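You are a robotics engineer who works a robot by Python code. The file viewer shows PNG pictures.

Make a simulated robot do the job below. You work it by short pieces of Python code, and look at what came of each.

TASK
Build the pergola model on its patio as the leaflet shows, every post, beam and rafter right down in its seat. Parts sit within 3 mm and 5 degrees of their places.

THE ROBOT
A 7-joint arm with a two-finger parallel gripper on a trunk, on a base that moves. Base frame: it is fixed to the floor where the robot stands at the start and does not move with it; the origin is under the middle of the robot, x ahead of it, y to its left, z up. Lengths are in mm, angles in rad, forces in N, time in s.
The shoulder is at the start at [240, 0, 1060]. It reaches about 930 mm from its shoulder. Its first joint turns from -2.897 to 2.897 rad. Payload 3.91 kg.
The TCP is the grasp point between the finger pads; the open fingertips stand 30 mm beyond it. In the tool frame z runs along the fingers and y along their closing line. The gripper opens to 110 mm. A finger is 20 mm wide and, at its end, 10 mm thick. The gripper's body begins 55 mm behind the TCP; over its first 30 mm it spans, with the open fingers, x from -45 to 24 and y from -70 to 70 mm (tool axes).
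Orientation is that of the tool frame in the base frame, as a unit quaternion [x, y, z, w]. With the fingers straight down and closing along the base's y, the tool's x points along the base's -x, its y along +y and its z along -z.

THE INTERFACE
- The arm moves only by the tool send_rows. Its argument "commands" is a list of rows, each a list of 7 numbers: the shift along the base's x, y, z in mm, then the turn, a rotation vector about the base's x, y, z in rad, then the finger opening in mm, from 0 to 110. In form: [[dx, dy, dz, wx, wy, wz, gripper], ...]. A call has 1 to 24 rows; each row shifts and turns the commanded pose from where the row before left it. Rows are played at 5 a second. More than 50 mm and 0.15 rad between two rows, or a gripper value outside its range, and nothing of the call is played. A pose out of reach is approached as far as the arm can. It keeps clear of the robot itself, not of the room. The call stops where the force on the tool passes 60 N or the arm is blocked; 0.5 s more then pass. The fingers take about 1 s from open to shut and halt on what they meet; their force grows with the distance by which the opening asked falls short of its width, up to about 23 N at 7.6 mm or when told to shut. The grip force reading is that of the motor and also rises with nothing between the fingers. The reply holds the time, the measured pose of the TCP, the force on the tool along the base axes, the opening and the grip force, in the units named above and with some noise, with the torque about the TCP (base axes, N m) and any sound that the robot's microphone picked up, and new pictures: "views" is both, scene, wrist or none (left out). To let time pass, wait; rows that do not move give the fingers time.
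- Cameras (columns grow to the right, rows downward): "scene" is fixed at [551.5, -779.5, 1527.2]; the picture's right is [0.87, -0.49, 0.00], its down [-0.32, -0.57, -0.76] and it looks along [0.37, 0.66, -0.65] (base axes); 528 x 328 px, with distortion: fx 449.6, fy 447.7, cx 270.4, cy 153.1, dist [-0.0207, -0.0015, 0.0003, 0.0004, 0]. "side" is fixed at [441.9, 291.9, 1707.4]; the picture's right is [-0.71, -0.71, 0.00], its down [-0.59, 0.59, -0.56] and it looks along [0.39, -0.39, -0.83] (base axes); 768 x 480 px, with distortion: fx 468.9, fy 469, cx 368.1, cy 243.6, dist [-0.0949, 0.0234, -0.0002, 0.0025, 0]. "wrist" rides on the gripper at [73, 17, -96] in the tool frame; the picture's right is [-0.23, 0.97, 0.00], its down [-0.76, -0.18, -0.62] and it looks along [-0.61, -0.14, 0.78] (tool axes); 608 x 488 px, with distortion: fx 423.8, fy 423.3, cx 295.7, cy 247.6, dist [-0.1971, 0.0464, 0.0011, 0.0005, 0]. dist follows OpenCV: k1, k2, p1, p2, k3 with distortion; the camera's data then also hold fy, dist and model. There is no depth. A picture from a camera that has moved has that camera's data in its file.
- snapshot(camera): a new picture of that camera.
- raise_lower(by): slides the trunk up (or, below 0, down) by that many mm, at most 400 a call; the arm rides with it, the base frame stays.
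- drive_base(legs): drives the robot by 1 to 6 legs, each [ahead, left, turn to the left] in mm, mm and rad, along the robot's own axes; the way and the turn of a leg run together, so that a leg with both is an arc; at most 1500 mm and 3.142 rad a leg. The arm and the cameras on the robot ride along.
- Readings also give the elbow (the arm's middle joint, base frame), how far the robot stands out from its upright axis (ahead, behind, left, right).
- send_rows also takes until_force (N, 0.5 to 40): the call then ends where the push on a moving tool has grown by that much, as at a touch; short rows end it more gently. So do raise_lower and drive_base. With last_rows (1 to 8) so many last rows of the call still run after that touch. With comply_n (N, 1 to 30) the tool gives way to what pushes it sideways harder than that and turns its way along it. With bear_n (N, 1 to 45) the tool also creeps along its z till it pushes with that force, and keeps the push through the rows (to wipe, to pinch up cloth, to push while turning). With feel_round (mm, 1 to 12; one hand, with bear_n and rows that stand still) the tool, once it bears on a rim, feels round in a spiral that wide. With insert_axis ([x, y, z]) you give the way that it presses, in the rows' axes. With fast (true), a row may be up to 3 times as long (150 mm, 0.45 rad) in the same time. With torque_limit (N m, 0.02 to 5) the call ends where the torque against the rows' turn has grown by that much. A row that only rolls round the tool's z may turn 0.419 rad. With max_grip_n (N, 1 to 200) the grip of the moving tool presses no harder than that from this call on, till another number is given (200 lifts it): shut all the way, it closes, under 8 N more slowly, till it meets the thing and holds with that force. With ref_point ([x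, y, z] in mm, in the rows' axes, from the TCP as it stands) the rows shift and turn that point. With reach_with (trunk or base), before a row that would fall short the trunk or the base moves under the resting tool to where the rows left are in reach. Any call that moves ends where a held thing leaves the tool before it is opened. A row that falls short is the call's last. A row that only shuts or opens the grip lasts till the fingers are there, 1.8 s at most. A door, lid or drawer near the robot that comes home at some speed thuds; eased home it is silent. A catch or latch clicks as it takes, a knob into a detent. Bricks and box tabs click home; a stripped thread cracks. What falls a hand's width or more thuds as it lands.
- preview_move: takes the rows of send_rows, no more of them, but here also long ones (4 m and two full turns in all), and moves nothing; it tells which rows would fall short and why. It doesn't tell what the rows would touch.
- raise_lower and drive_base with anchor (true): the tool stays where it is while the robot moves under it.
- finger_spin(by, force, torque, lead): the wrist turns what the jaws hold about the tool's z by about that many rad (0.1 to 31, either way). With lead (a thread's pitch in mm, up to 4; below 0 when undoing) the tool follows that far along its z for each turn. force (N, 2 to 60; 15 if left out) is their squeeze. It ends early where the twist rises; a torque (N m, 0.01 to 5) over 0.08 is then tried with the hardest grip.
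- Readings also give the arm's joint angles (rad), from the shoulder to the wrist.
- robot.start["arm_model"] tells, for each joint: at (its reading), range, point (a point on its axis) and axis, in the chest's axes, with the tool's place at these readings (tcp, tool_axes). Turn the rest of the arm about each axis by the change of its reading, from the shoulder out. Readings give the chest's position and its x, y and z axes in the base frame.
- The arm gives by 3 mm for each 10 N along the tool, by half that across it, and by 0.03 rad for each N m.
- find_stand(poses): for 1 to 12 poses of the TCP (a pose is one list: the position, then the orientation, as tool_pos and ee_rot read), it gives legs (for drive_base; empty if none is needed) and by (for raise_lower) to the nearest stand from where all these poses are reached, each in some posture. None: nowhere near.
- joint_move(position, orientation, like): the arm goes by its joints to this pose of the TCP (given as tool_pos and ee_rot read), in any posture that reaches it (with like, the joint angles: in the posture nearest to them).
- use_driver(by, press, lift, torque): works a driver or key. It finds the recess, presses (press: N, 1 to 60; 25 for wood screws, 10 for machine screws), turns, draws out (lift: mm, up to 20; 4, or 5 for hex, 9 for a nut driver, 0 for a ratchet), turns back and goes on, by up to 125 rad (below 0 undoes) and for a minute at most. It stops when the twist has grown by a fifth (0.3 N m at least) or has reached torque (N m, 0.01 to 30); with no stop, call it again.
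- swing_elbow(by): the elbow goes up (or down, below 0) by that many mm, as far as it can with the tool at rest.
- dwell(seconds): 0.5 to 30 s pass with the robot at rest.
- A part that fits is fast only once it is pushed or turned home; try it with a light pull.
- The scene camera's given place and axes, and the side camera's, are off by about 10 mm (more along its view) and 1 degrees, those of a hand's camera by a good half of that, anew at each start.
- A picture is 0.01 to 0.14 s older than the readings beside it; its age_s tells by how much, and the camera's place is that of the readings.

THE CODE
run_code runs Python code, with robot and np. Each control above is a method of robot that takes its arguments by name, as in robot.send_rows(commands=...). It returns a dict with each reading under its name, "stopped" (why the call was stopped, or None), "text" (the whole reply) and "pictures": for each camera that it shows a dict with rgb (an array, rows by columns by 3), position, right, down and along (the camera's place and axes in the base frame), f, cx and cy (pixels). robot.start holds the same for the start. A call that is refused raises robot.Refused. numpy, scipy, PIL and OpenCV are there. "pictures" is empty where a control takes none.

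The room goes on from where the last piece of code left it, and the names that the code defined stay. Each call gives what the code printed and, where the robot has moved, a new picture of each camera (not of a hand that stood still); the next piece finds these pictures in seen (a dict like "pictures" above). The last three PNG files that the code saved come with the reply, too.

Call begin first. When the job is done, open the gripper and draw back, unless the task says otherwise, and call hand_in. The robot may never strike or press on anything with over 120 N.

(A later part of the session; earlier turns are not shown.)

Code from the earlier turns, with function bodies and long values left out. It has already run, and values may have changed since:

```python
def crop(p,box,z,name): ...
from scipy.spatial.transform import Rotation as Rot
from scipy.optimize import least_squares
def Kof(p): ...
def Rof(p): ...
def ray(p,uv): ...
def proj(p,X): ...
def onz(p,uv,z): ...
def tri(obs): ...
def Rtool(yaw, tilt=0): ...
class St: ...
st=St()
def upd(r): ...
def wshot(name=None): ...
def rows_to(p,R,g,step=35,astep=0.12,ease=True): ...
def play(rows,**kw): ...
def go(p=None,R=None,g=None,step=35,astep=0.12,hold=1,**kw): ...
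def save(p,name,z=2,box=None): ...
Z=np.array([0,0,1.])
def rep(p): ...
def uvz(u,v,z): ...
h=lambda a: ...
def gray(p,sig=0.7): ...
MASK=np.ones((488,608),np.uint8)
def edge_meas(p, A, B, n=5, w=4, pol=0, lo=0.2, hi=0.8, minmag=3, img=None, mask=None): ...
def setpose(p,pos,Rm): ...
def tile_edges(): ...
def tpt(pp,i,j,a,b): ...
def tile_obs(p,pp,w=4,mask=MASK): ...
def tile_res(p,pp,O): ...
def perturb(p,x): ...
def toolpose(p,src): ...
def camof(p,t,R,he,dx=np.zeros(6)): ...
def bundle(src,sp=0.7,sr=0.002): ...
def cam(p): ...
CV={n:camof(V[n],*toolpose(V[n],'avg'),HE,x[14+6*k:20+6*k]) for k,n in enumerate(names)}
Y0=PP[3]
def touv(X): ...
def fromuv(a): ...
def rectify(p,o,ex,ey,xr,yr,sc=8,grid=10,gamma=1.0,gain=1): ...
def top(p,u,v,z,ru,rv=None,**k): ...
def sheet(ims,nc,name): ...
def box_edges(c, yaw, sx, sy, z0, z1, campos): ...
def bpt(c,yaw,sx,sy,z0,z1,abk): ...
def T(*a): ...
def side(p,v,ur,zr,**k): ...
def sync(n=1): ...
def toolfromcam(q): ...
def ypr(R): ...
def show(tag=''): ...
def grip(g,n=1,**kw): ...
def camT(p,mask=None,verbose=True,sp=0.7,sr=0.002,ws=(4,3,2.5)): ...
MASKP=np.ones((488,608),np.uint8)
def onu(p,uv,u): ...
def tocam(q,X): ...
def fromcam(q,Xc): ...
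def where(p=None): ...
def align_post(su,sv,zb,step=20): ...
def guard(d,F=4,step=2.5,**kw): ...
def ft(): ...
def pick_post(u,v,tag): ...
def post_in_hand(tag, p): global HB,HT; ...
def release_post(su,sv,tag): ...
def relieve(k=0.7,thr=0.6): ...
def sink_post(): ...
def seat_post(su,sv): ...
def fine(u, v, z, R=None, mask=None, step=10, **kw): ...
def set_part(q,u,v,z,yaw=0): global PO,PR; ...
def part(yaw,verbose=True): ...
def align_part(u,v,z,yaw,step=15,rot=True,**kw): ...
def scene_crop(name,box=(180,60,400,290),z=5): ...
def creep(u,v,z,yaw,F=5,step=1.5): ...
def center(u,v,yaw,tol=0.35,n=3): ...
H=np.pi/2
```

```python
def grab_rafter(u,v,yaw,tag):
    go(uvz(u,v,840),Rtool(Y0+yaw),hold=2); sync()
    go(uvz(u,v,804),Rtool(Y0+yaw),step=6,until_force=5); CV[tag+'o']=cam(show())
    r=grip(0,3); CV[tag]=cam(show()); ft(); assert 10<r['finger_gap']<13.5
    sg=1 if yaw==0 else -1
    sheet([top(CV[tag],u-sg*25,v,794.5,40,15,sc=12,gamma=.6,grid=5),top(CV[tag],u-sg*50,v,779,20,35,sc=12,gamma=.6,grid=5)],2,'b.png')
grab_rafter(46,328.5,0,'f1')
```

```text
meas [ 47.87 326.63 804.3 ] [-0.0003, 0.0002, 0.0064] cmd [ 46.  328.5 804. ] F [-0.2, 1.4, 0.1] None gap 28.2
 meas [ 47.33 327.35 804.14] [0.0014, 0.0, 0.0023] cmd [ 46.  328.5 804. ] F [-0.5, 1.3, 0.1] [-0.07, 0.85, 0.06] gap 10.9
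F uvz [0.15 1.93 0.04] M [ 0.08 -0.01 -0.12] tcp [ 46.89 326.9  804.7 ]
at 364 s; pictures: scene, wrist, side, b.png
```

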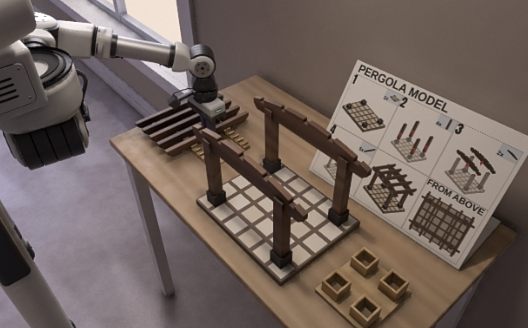

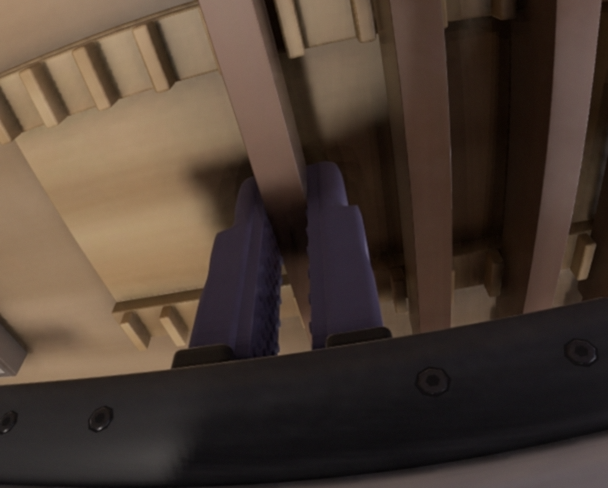

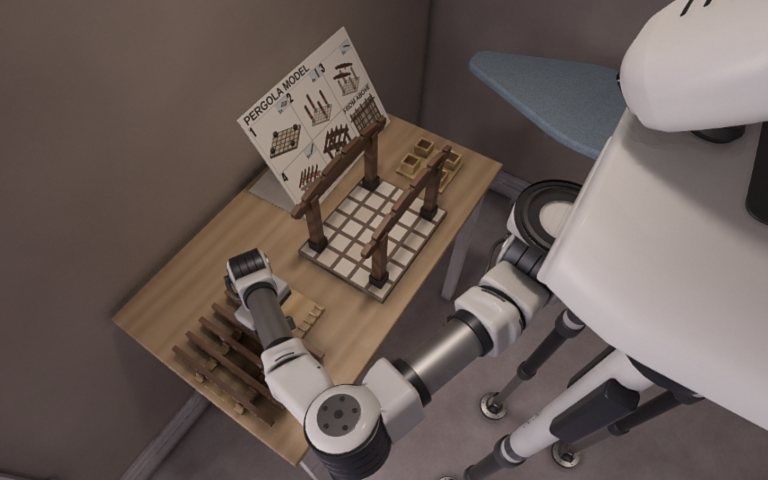

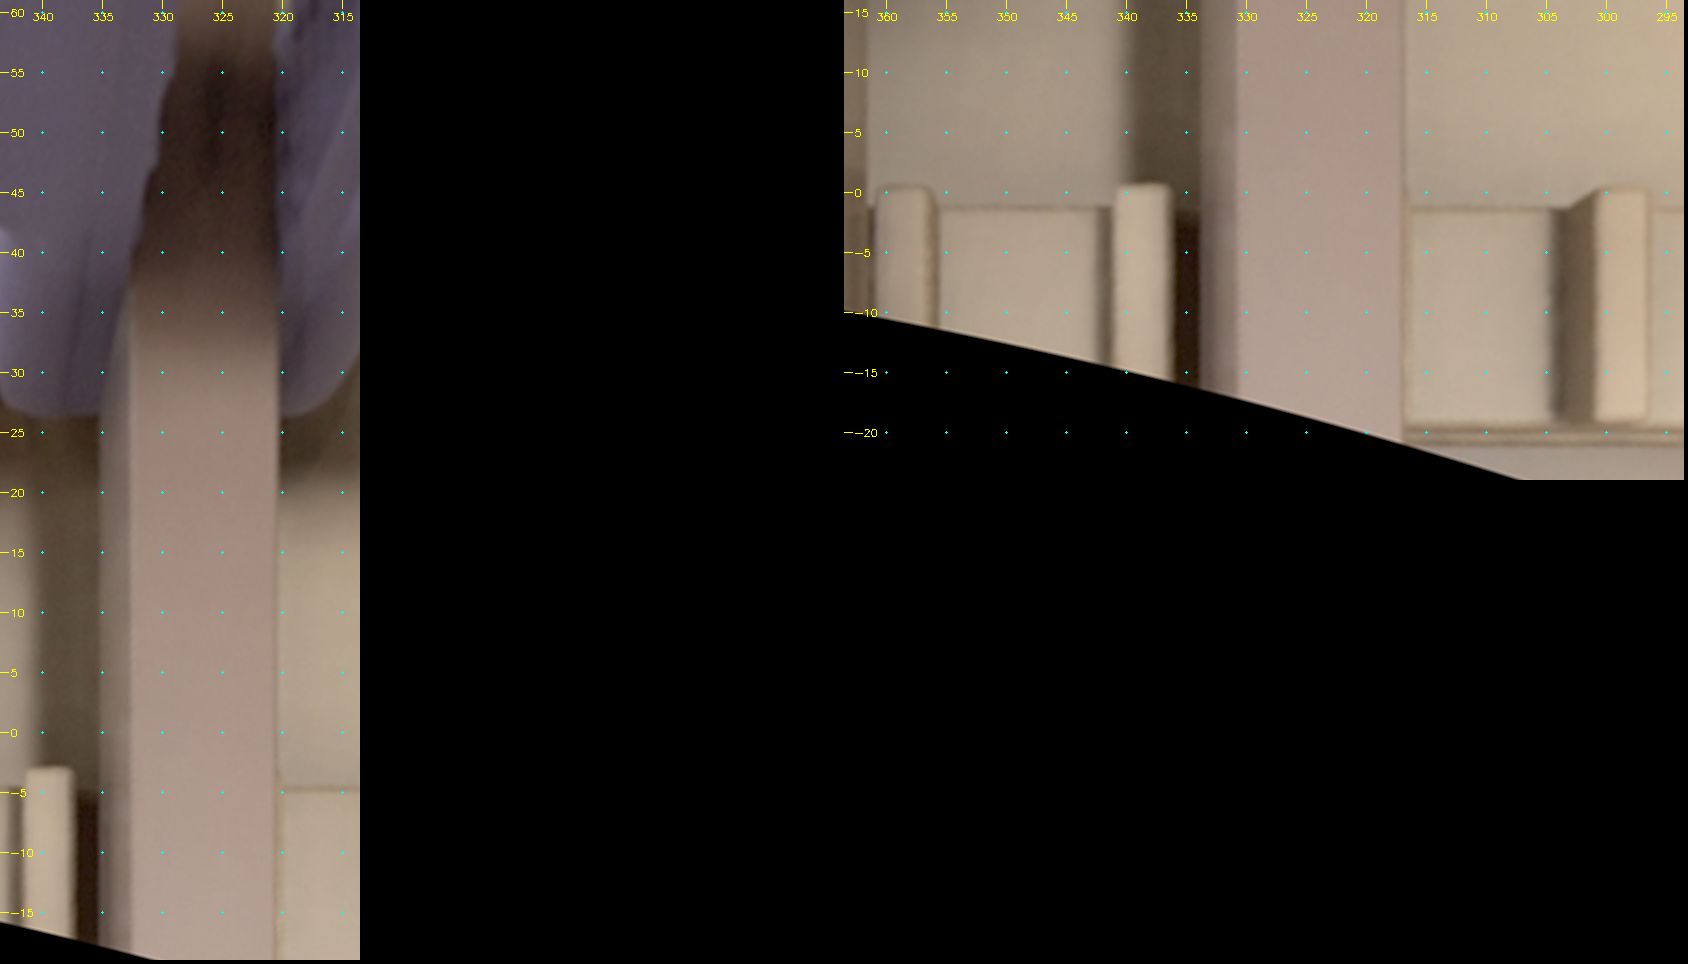

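```python
def rafter_in_hand(tag,uc,yaw,p):
    g=CV[tag]; q=setpose(p,g['position'],Rof(g).T); q.pop('g',None); sg=1 if yaw==0 else -1
    t,R=toolfromcam(g); vc=touv(t)[1]-sg*0.5; res=[]
    for dv,z in((-6,794.5),(6,770.5),(6,794.5)):
        a=uvz(uc-sg*58,vc+sg*dv,z); b=uvz(uc-sg*22,vc+sg*dv,z)
        m=edge_meas(q,a,b,n=12,w=4,lo=0,hi=1,minmag=1); X=np.array([touv(onz(q,e[1],z)) for e in m])
        if len(X)<5: print('few'); res.append(None); continue
        c=least_squares(lambda c:c[0]+c[1]*(X[:,0]-(uc-sg*40))-X[:,1],[vc+sg*dv,0],loss='soft_l1',f_scale=.05).x
        print('edge',dv,z,'v',round(c[0]-sg*dv,2),'slope',round(c[1],4),'n',len(X),'mag',round(np.median([e[3] for e in m]),1),'res',np.median(np.abs(c[0]+c[1]*(X[:,0]-(uc-sg*40))-X[:,1])).round(3)); res.append((c[0]-sg*dv,c[1]))
    tt=touv(t); yw=(Rot.from_rotvec([0,0,-Y0-yaw])*R*Rtool(0).inv()).as_rotvec()[2]; print('tool',tt,'yaw',round(yw,4))
    return res,tt,yw
go(st.cp+Z*20,step=4,until_force=8); ft(); go(uvz(46,328,1060),step=25); ft()
go(uvz(0,0,1060),Rtool(Y0)); go(uvz(0,-100,1060),Rtool(Y0),hold=2); p=wshot()
res,tt,yw=rafter_in_hand('f1',46.7,0,p)
```

```text
F uvz [-0.15 -0.11 -0.86] M [0.02 0.02 0.02] tcp [ 47.79 326.82 824.5 ]
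F uvz [ 0.15 -0.07 -0.59] M [-0.04 -0.02  0.03] tcp [  47.48  327.29 1060.3 ]
edge -6 794.5 v 326.36 slope -0.0059 n 11 mag 5.8 res 0.13
edge 6 770.5 v 326.65 slope 0.0063 n 12 mag 10.1 res 0.04
edge 6 794.5 v 326.39 slope -0.002 n 12 mag 3.0 res 0.08
tool [ 47.33 327.35 804.14] yaw 0.0023
at 375 s; pictures: scene, wrist, side
```

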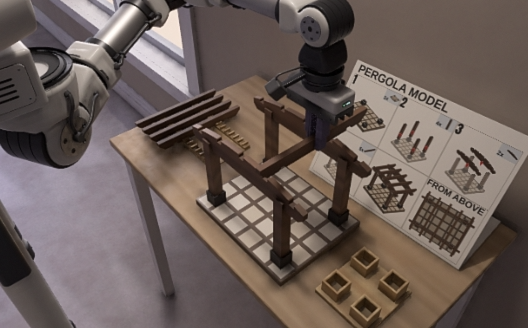

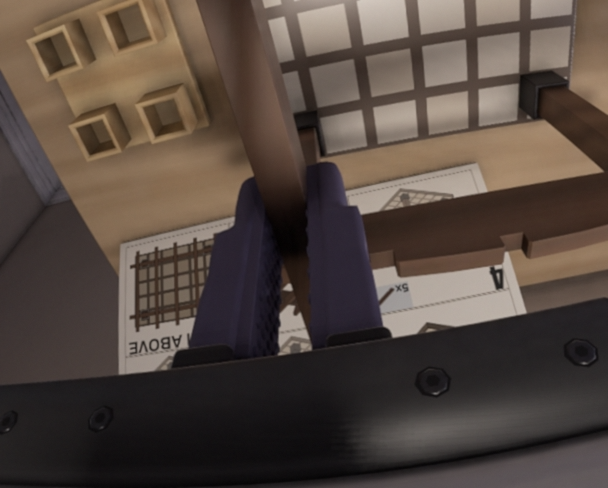

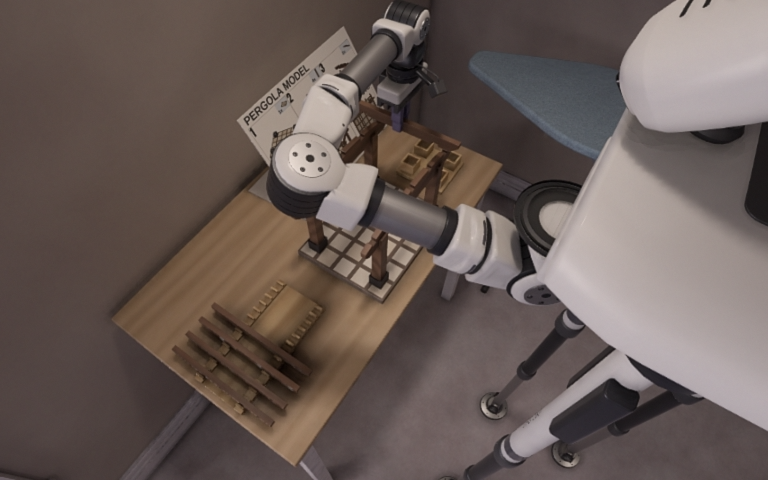

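```python
set_part(CV['f1'],46.7,326.8,770.5,0.0023)
def place_rafter(v,zf,yaw=0):
    # zf: notch floor height
    align_part(0.1,v,1018,0); align_part(0.1,v,zf+22,0,step=8); align_part(0.1,v,zf+15,0,step=4,until_force=5); center(0.1,v,0)
    r=creep(0.1,v,zf+3,0,F=4,step=1.2); ft()
    if r['stopped']: part(0); return False
    center(0.1,v,0,n=2); r=guard(-Z*13,F=5,step=1); ft(); q,O,e=part(0)
    return bool(r['stopped']) and O[2]<zf-4
ok=place_rafter(-140.5,967); print(ok); scene_crop('a.png',(230,80,400,250),7)
```

```text
camT n 201 med 0.04 d [ 1.05  0.87 -0.54] [ 0.42 -1.21 -0.39]
part [   3.68 -101.   1026.9 ] err rot uvz mrad [-1.3  -1.06  8.11]
camT n 218 med 0.05 d [ 0.77  0.59 -0.24] [-0.04 -1.92  0.93]
part [  -1.07 -139.92 1017.24] err rot uvz mrad [-1.93  0.25 -1.44]
camT n 216 med 0.04 d [ 0.66  0.12 -0.39] [-1.08 -1.62  0.55]
part [   0.28 -141.19  989.98] err rot uvz mrad [-2.88  0.58 -1.8 ]
part [  -0.6  -140.35  981.12] err rot uvz mrad [-2.33  0.22 -1.89]
part [  -0.53 -140.36  981.22] err rot uvz mrad [-2.38  0.16 -1.78]
part [   0.3  -141.04  981.06] err rot uvz mrad [-2.34  0.16 -1.74]
part [   0.23 -141.03  981.06] err rot uvz mrad [-2.36  0.21 -1.82]
F uvz [-0.31 -0.1  -0.89] M [-0.02  0.02 -0.04] tcp [  -0.28 -141.03 1004.3 ]
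part [   0.17 -140.68  970.05] err rot uvz mrad [-1.79  0.43 -1.68]
STOPPED: stopped in row 13: the force on the tool changed by as much as was asked; the commanded pose now lies on the row's line, as far along as the tool got
F uvz [-0.12 -0.52 -0.05] M [-0.   -0.01 -0.01] tcp [   1.55 -138.54  993.9 ]
camT n 203 med 0.03 d [0.46 0.26 0.12] [-0.65 -1.5   0.12]
part [   1.08 -139.65  960.61] err rot uvz mrad [-2.65  0.29 -1.82]
True
at 389 s; pictures: scene, wrist, side, a.png
```

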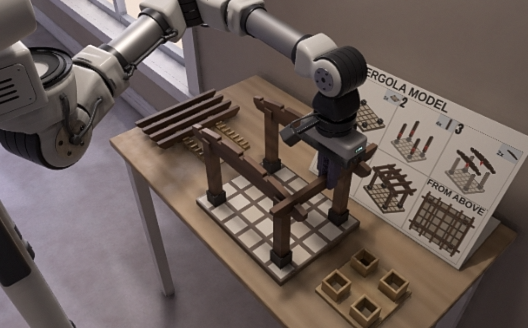

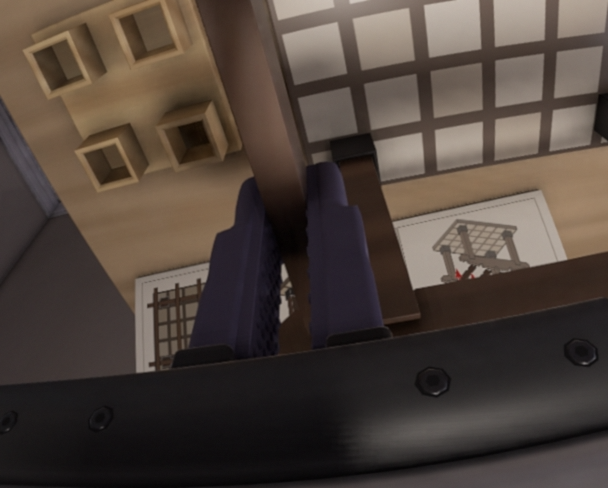

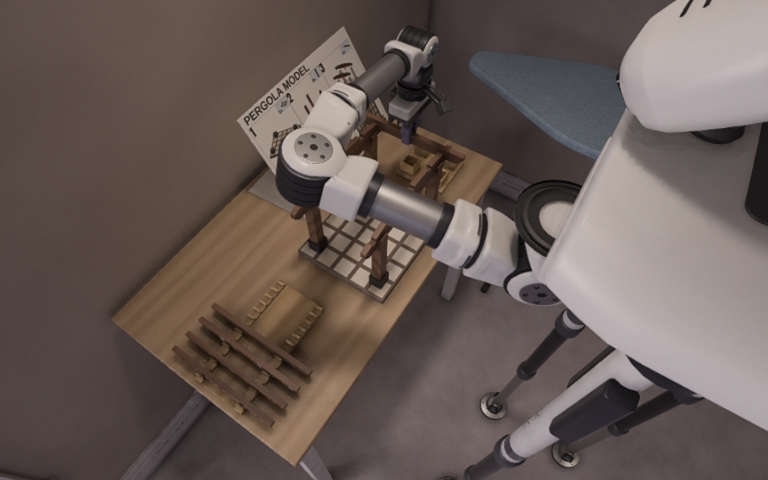

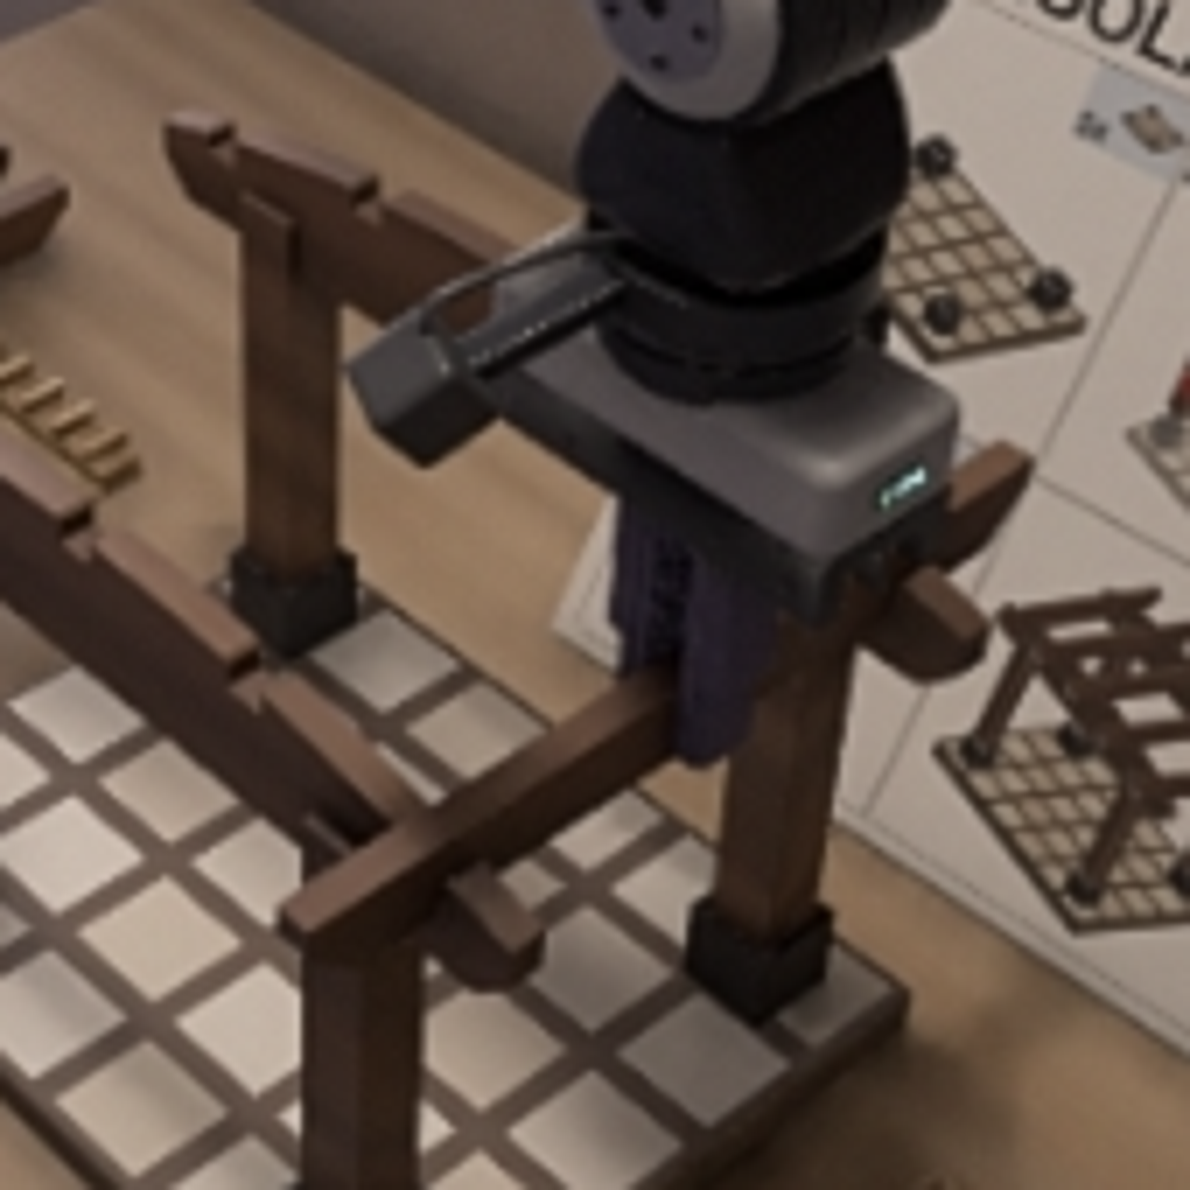

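```python
def release_rafter():
    r=guard(-Z*5,F=7,step=1); ft(); part(0,False); grip(28,2); go(np.r_[st.cp[:2],1075],step=15)
release_rafter()
go(uvz(-70,-110,1085),Rtool(Y0,-0.3),hold=2); CV['v3']=camT(wshot(),MASKP); print(touv(CV['v3']['position']))
sheet([top(CV['v3'],-95,-135,985,50,35,sc=8,gamma=.6,grid=5)],1,'a.png')
go(uvz(0,0,1085),Rtool(Y0)); go(uvz(46,369,1075),Rtool(Y0)); sync(); go(uvz(46,369,870),Rtool(Y0)); sync()
grab_rafter(46,369,0,'f2'); print(st.r['joint angles'])
```

```text
STOPPED: stopped in row 5: the force on the tool changed by as much as was asked; the commanded pose now lies on the row's line, as far along as the tool got
F uvz [ 0.23 -0.11  0.38] M [-0.01  0.    0.05] tcp [   1.1 -140.8  994.7]
part [   0.65 -140.44  960.53] err rot uvz mrad [-1.92  0.81 -1.64]
camT n 291 med 0.06 d [ 0.47  0.08 -0.06] [-1.59 -0.46 -0.15]
[-113.2   -91.77 1195.57]
 meas [ 44.35 368.49 803.88] [-0.0031, 0.0065, 0.0004] cmd [ 46. 369. 804.] F [-0.2, 0.9, -0.3] None gap 27.9
 meas [ 44.36 368.49 803.89] [-0.0022, 0.0054, 0.0004] cmd [ 46. 369. 804.] F [0.4, -0.2, 0.8] [0.0, -0.03, 0.01] gap 11.2
F uvz [ 0.18 -0.04  0.04] M [-0.01 -0.01 -0.01] tcp [ 44.68 367.95 804.5 ]
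[-1.47, 1.421, 1.759, 1.824, 1.763, 1.431, 2.759]
at 408 s; pictures: scene, wrist, side, a.png, b.png
```

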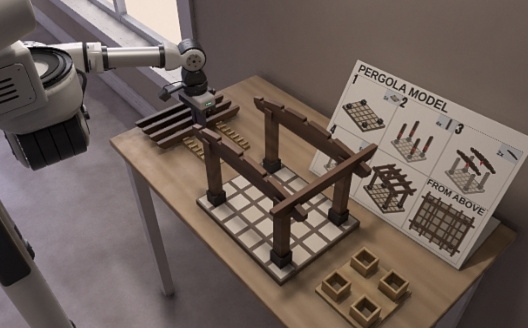

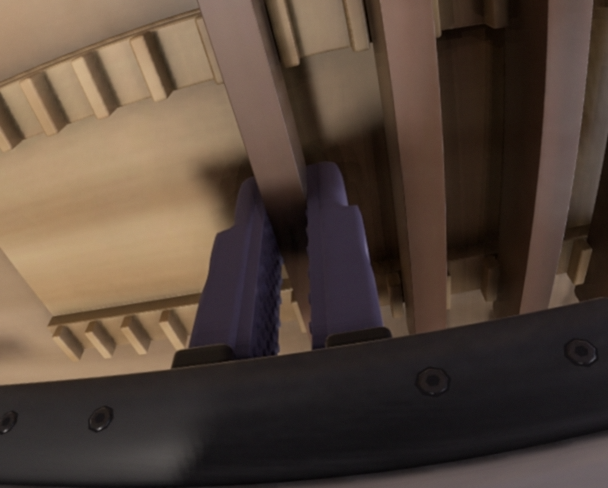

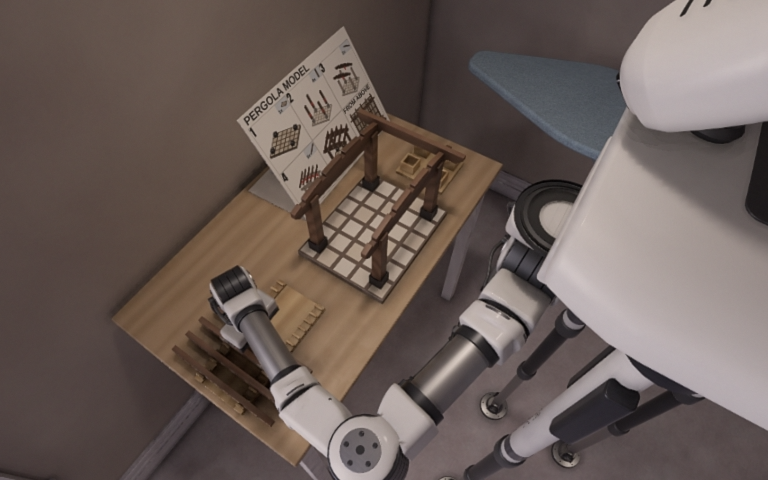

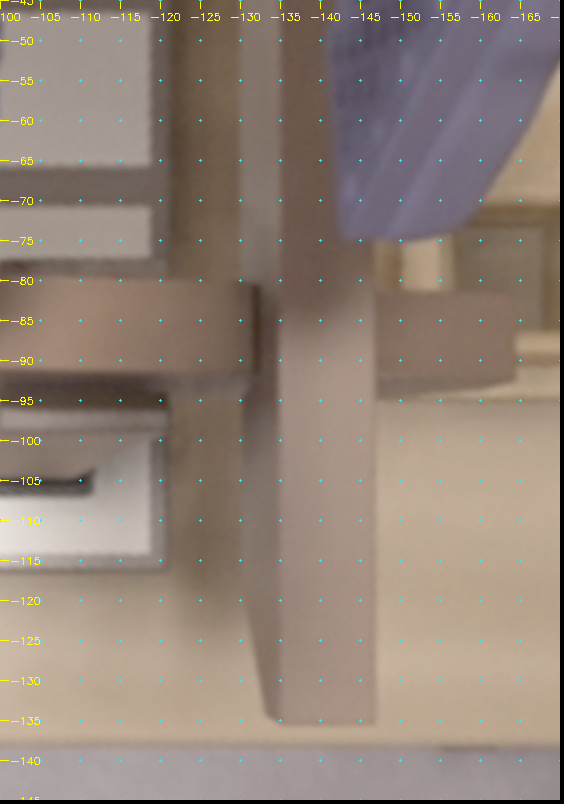

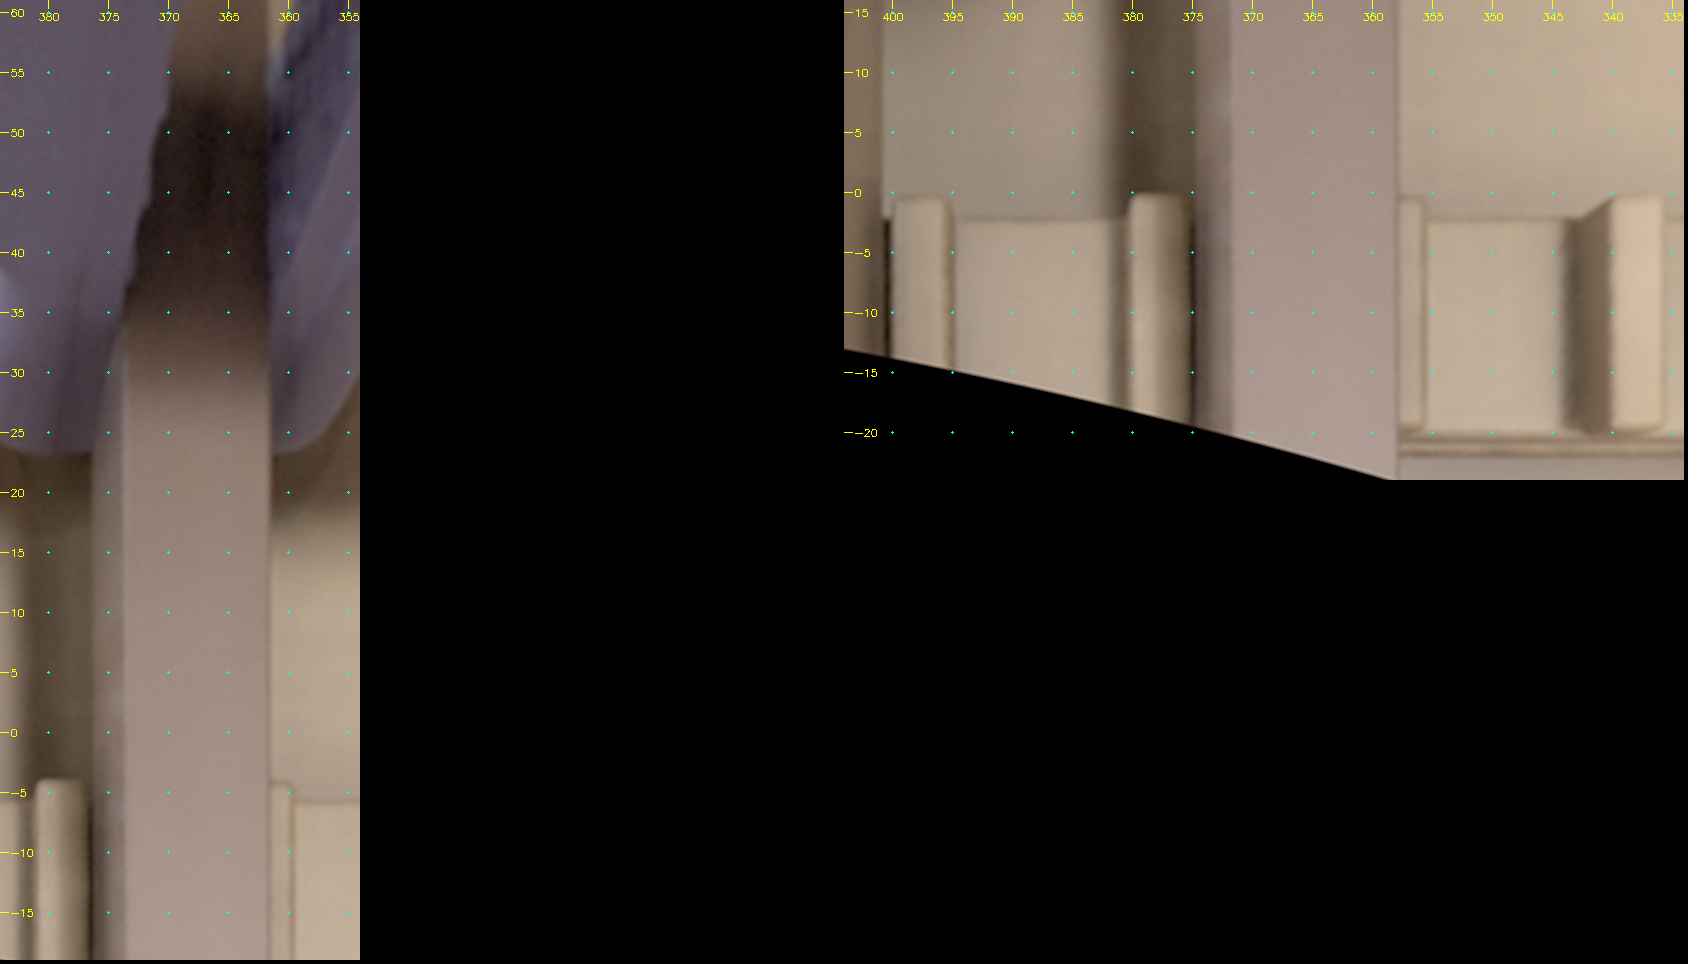

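```python
def carry(tag,uc,yaw,v):
    t=touv(st.cp)
    go(st.cp+Z*20,step=4,until_force=8); ft(); go(uvz(t[0],t[1],1065),step=25)
    go(uvz(0,v,1065),Rtool(Y0+yaw),hold=2); p=wshot()
    res,tt,yw=rafter_in_hand(tag,uc,yaw,p); sg=1 if yaw==0 else -1
    set_part(CV[tag],uc,tt[1]-sg*0.55+yw*(uc-tt[0]),770.5,yw)
carry('f2',45.3,0,-70)
ok=place_rafter(-70.5,979.7); print(ok); scene_crop('a.png',(230,80,400,250),7)
```

```text
F uvz [-0.05  0.22 -0.46] M [0.01 0.01 0.  ] tcp [ 45.76 368.76 825.1 ]
edge -6 794.5 v 367.49 slope 0.0043 n 12 mag 9.5 res 0.091
edge 6 770.5 v 367.76 slope 0.0046 n 12 mag 9.6 res 0.015
edge 6 794.5 v 367.42 slope -0.0008 n 10 mag 4.4 res 0.066
tool [ 44.36 368.49 803.89] yaw 0.0004
camT n 186 med 0.04 d [ 0.63  0.86 -0.05] [ 1.11 -1.85 -0.36]
part [   0.15  -70.44 1030.25] err rot uvz mrad [-0.66 -1.08  0.49]
camT n 187 med 0.05 d [0.14 0.28 0.04] [ 0.07 -0.67 -0.69]
part [   1.    -71.07 1017.31] err rot uvz mrad [-1.37  0.22 -0.08]
camT n 183 med 0.04 d [0.34 0.33 0.1 ] [ 0.15 -1.23 -0.62]
part [   0.01  -69.39 1002.43] err rot uvz mrad [-0.93 -0.48  0.17]
part [  0.46 -70.94 996.02] err rot uvz mrad [-1.39  0.59 -0.13]
part [  0.48 -70.92 996.06] err rot uvz mrad [-0.97  0.6   0.01]
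part [ -1.38 -70.98 995.74] err rot uvz mrad [-1.23 -1.38 -0.32]
part [  0.56 -70.65 995.59] err rot uvz mrad [-0.66 -0.8   0.25]
F uvz [ 0.02 -0.4  -0.15] M [-0.06 -0.02 -0.02] tcp [  -1.03  -69.57 1016.8 ]
part [  0.36 -69.61 981.85] err rot uvz mrad [-1.66 -0.74 -0.15]
part [ -0.25 -70.4  981.63] err rot uvz mrad [-0.88 -0.26 -0.09]
STOPPED: stopped in row 11: the force on the tool changed by as much as was asked; the commanded pose now lies on the row's line, as far along as the tool got
F uvz [ 0.1  -0.26  0.3 ] M [-0.02 -0.03 -0.01] tcp [  -1.03  -70.08 1008.5 ]
camT n 191 med 0.04 d [ 0.66  0.75 -0.68] [-0.79 -0.16 -0.69]
part [  0.17 -70.28 974.16] err rot uvz mrad [-1.52 -0.92 -0.24]
True
at 432 s; pictures: scene, wrist, side, a.png
```

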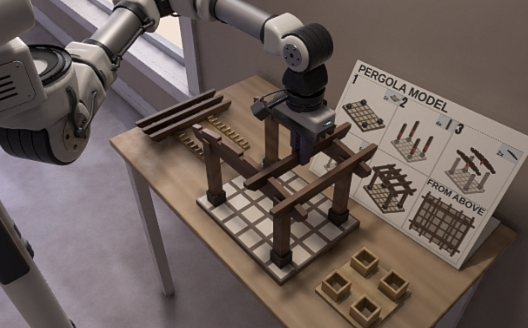

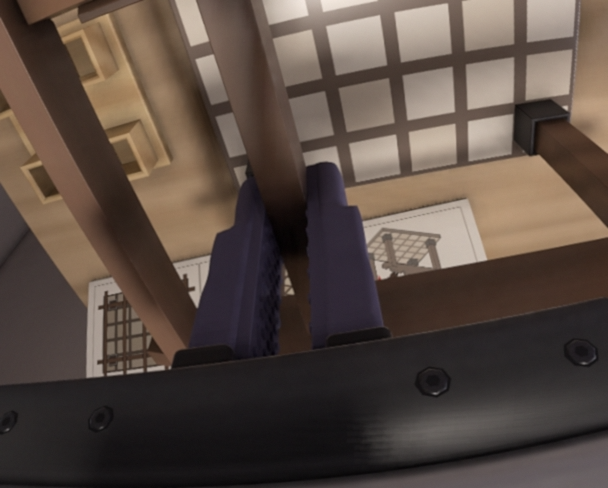

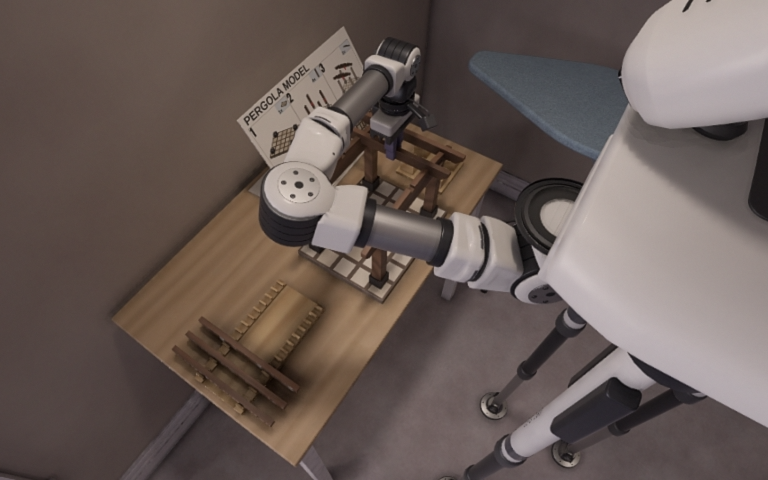

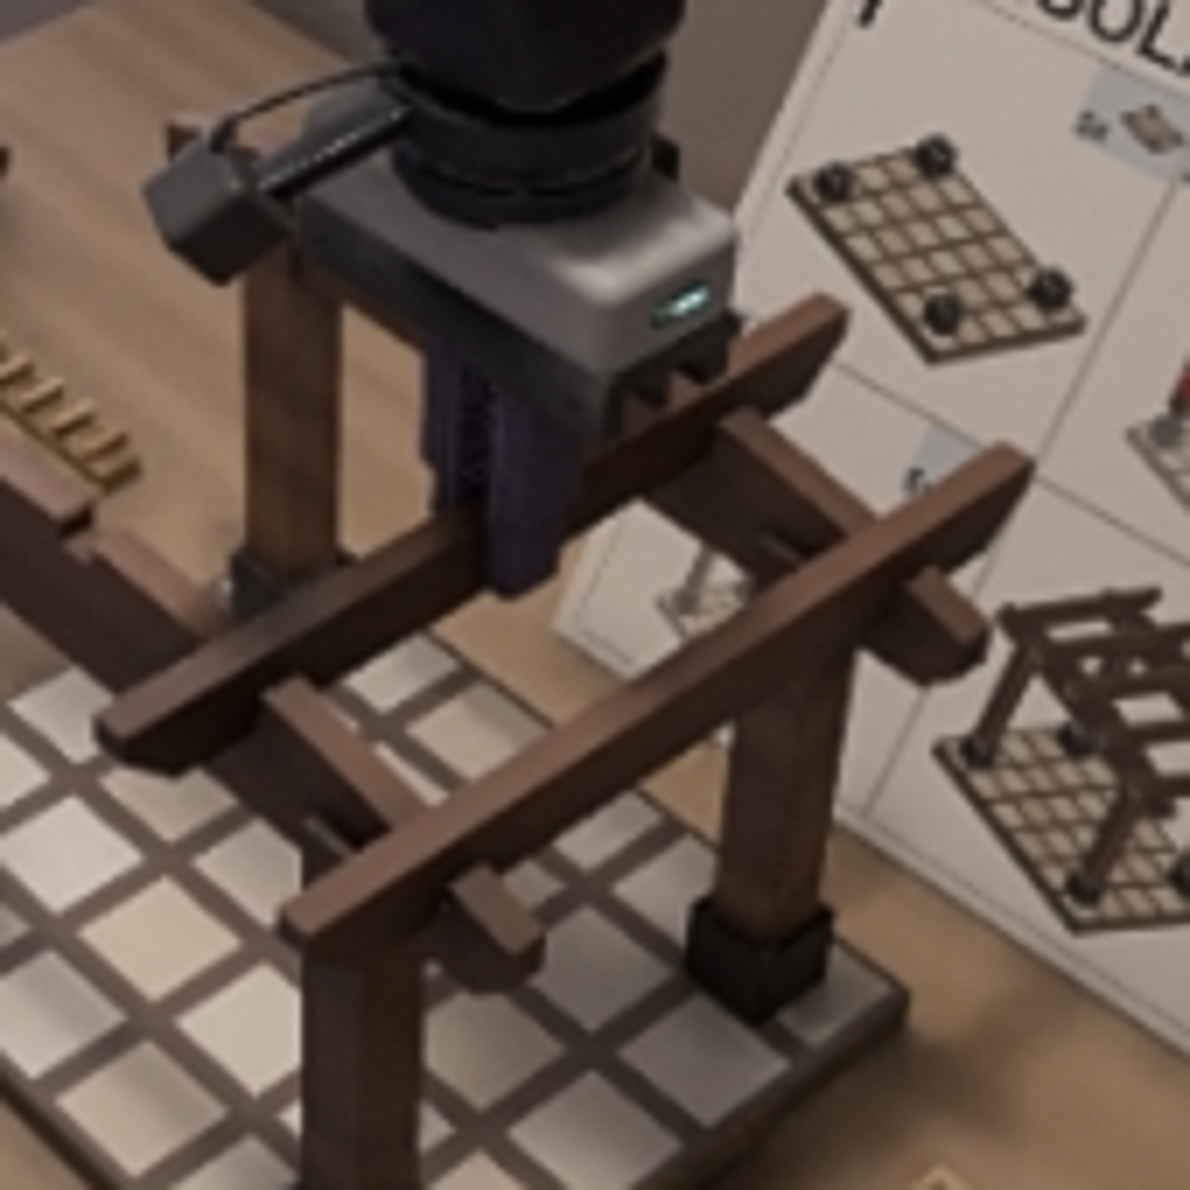

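```python
release_rafter()
go(uvz(46,409,1075),Rtool(Y0)); sync()
print(robot.preview_move(commands=rows_to(uvz(46,409,804),Rtool(Y0),28,step=50,ease=False))['text'])
go(uvz(46,409,870),Rtool(Y0)); sync(); print(st.r['joint angles'],st.r['elbow'])
if st.r['joint angles'][6]<2.93:
    grab_rafter(45.5,408.8,0,'f3'); print(st.r['joint angles'],st.r['elbow'])
```

```text
STOPPED: stopped in row 4: the force on the tool changed by as much as was asked; the commanded pose now lies on the row's line, as far along as the tool got
F uvz [-0.15  0.02  0.35] M [ 0.01 -0.01 -0.03] tcp [  -1.13  -70.06 1008.5 ]
part [  0.01 -70.35 974.17] err rot uvz mrad [-1.44 -1.   -0.24]
every row is in reach
[-1.508, 1.471, 1.637, 1.784, 1.684, 1.525, 2.859] [500.2, 225.0, 1094.0]
 meas [ 44.64 408.23 803.79] [0.0034, 0.002, 0.0062] cmd [ 45.5 408.8 804. ] F [1.0, 0.3, -0.5] None gap 28.2
 meas [ 44.73 408.13 803.8 ] [0.0033, 0.0019, 0.0061] cmd [ 45.5 408.8 804. ] F [0.4, -0.6, 0.0] [-0.17, -0.23, 0.06] gap 11.1
F uvz [ 0.09  0.31 -0.53] M [ 0.01 -0.02 -0.06] tcp [ 45.28 408.23 805.  ]
[-1.497, 1.398, 1.744, 1.744, 1.775, 1.435, 2.861] [505.9, 219.5, 1064.0]
at 448 s; pictures: scene, wrist, side, b.png
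```

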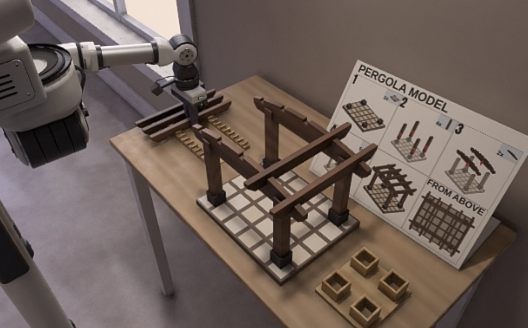

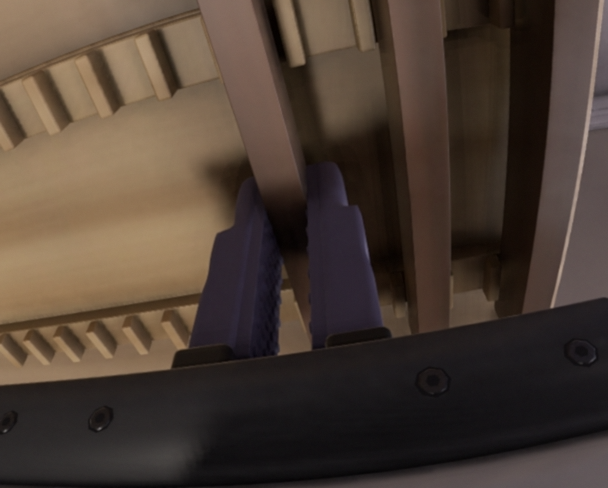

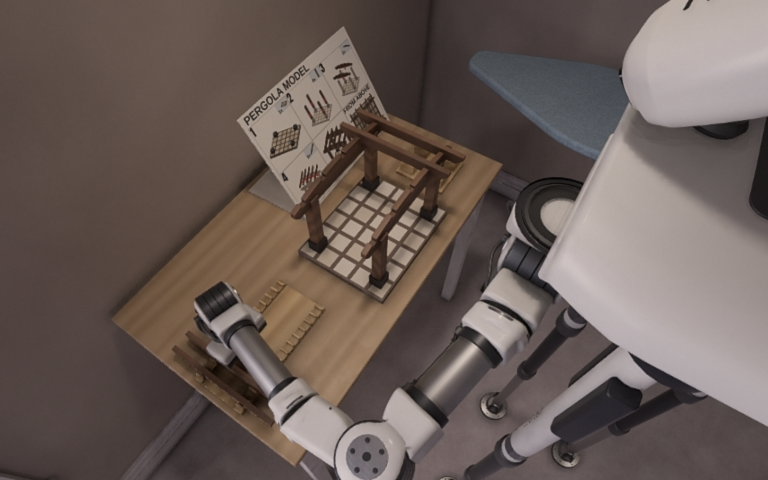

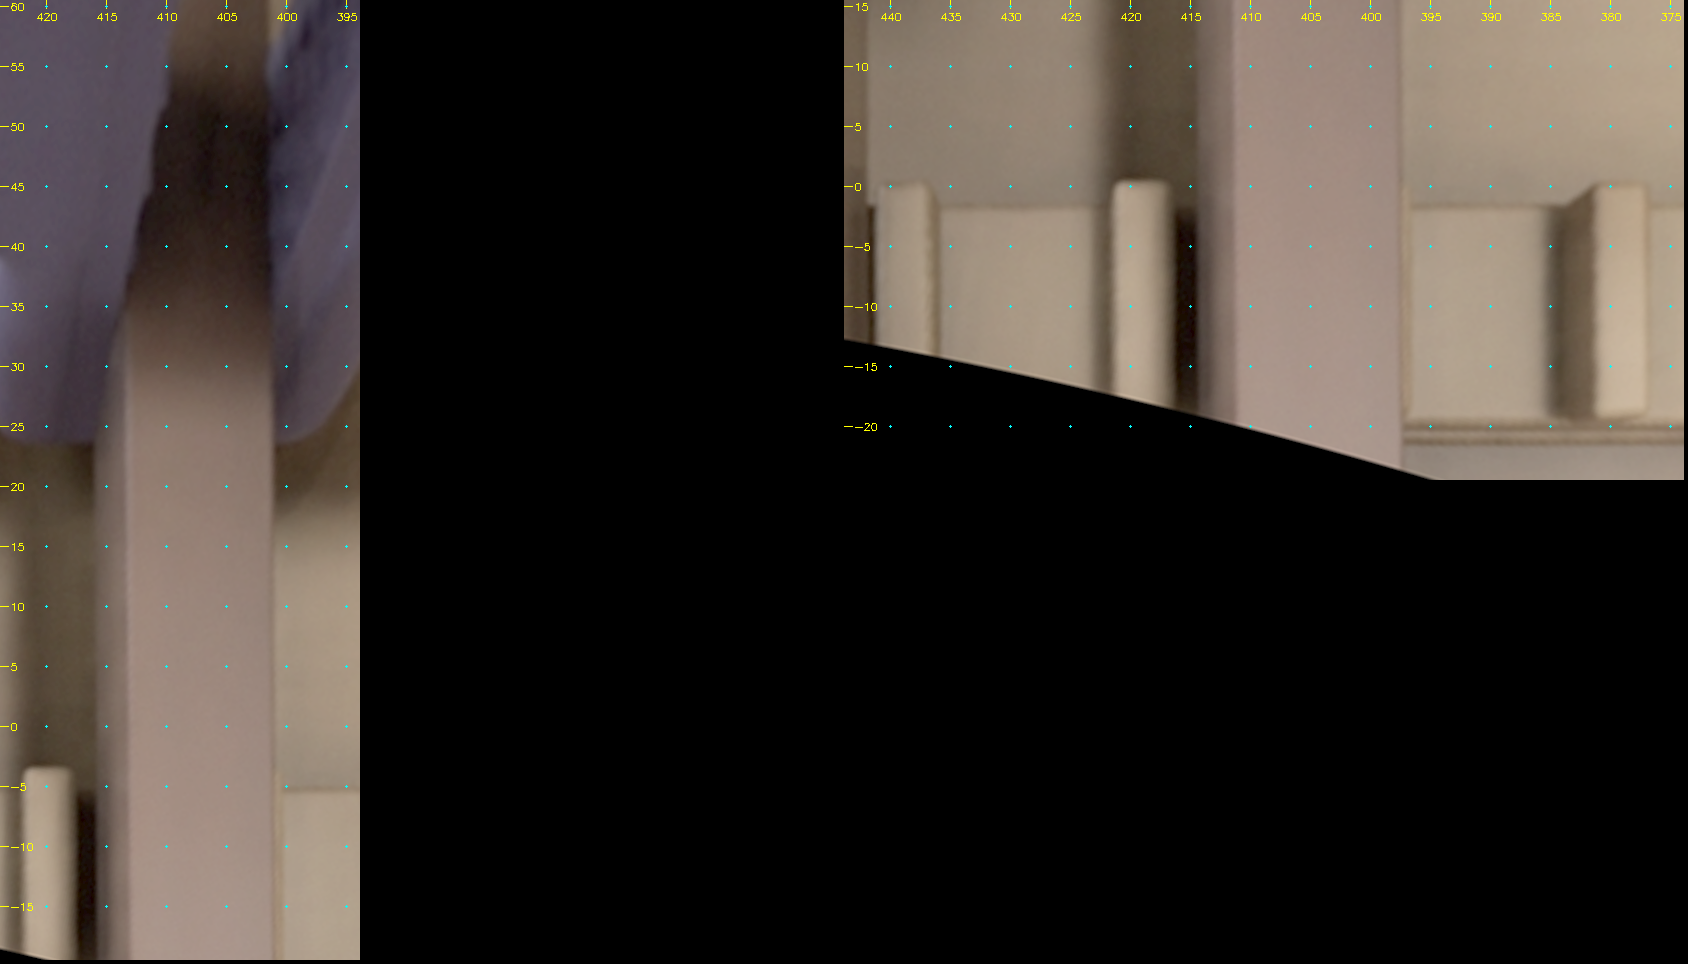

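```python
carry('f3',45.9,0,0)
ok=place_rafter(-0.5,984.2); print(ok); scene_crop('a.png',(210,70,380,240),7)
```

```text
F uvz [ 0.04 -0.17 -0.29] M [ 0.02 -0.01  0.  ] tcp [ 46.41 409.33 825.3 ]
edge -6 794.5 v 407.1 slope -0.0027 n 12 mag 8.6 res 0.106
edge 6 770.5 v 407.39 slope 0.0092 n 12 mag 9.5 res 0.016
edge 6 794.5 v 406.95 slope 0.0048 n 12 mag 4.3 res 0.031
tool [ 44.73 408.13 803.8 ] yaw 0.0061
camT n 183 med 0.04 d [0.51 0.74 0.15] [ 1.29 -1.19 -0.92]
part [   0.94   -1.81 1030.68] err rot uvz mrad [ 0.02 -0.39  5.53]
camT n 189 med 0.04 d [-0.18  0.2   0.66] [-0.43 -0.47 -0.64]
part [   0.76   -0.37 1019.34] err rot uvz mrad [-0.64 -0.25 -3.96]
camT n 197 med 0.03 d [ 0.09  0.25 -0.02] [-0.04 -0.14 -0.29]
part [  -0.02    0.81 1006.31] err rot uvz mrad [-0.27  0.33  4.84]
part [ -0.33  -1.28 998.68] err rot uvz mrad [-0.39 -0.79 -3.78]
part [  0.64  -0.45 998.51] err rot uvz mrad [-0.33  0.49 -3.72]
part [  0.61  -0.48 998.51] err rot uvz mrad [-0.37  0.51 -3.82]
part [ -0.39   0.2  998.28] err rot uvz mrad [-0.7  -0.88 -3.74]
F uvz [-0.42  0.36 -0.66] M [-0.01  0.01 -0.04] tcp [   0.45   -1.2  1019.7 ]
part [  0.97  -1.36 987.39] err rot uvz mrad [-0.61  0.34 -3.86]
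part [ -0.3   -1.58 987.26] err rot uvz mrad [-0.18 -0.52 -3.66]
STOPPED: stopped in row 11: the force on the tool changed by as much as was asked; the commanded pose now lies on the row's line, as far along as the tool got
F uvz [ 0.51 -0.04  0.29] M [-0.01  0.03  0.03] tcp [  -0.63    0.04 1011.5 ]
camT n 201 med 0.04 d [-0.05  0.52  0.3 ] [-0.18  0.66  0.1 ]
part [ -0.51  -0.32 978.5 ] err rot uvz mrad [-0.06 -0.36 -3.48]
True
at 471 s; pictures: scene, wrist, side, a.png
```

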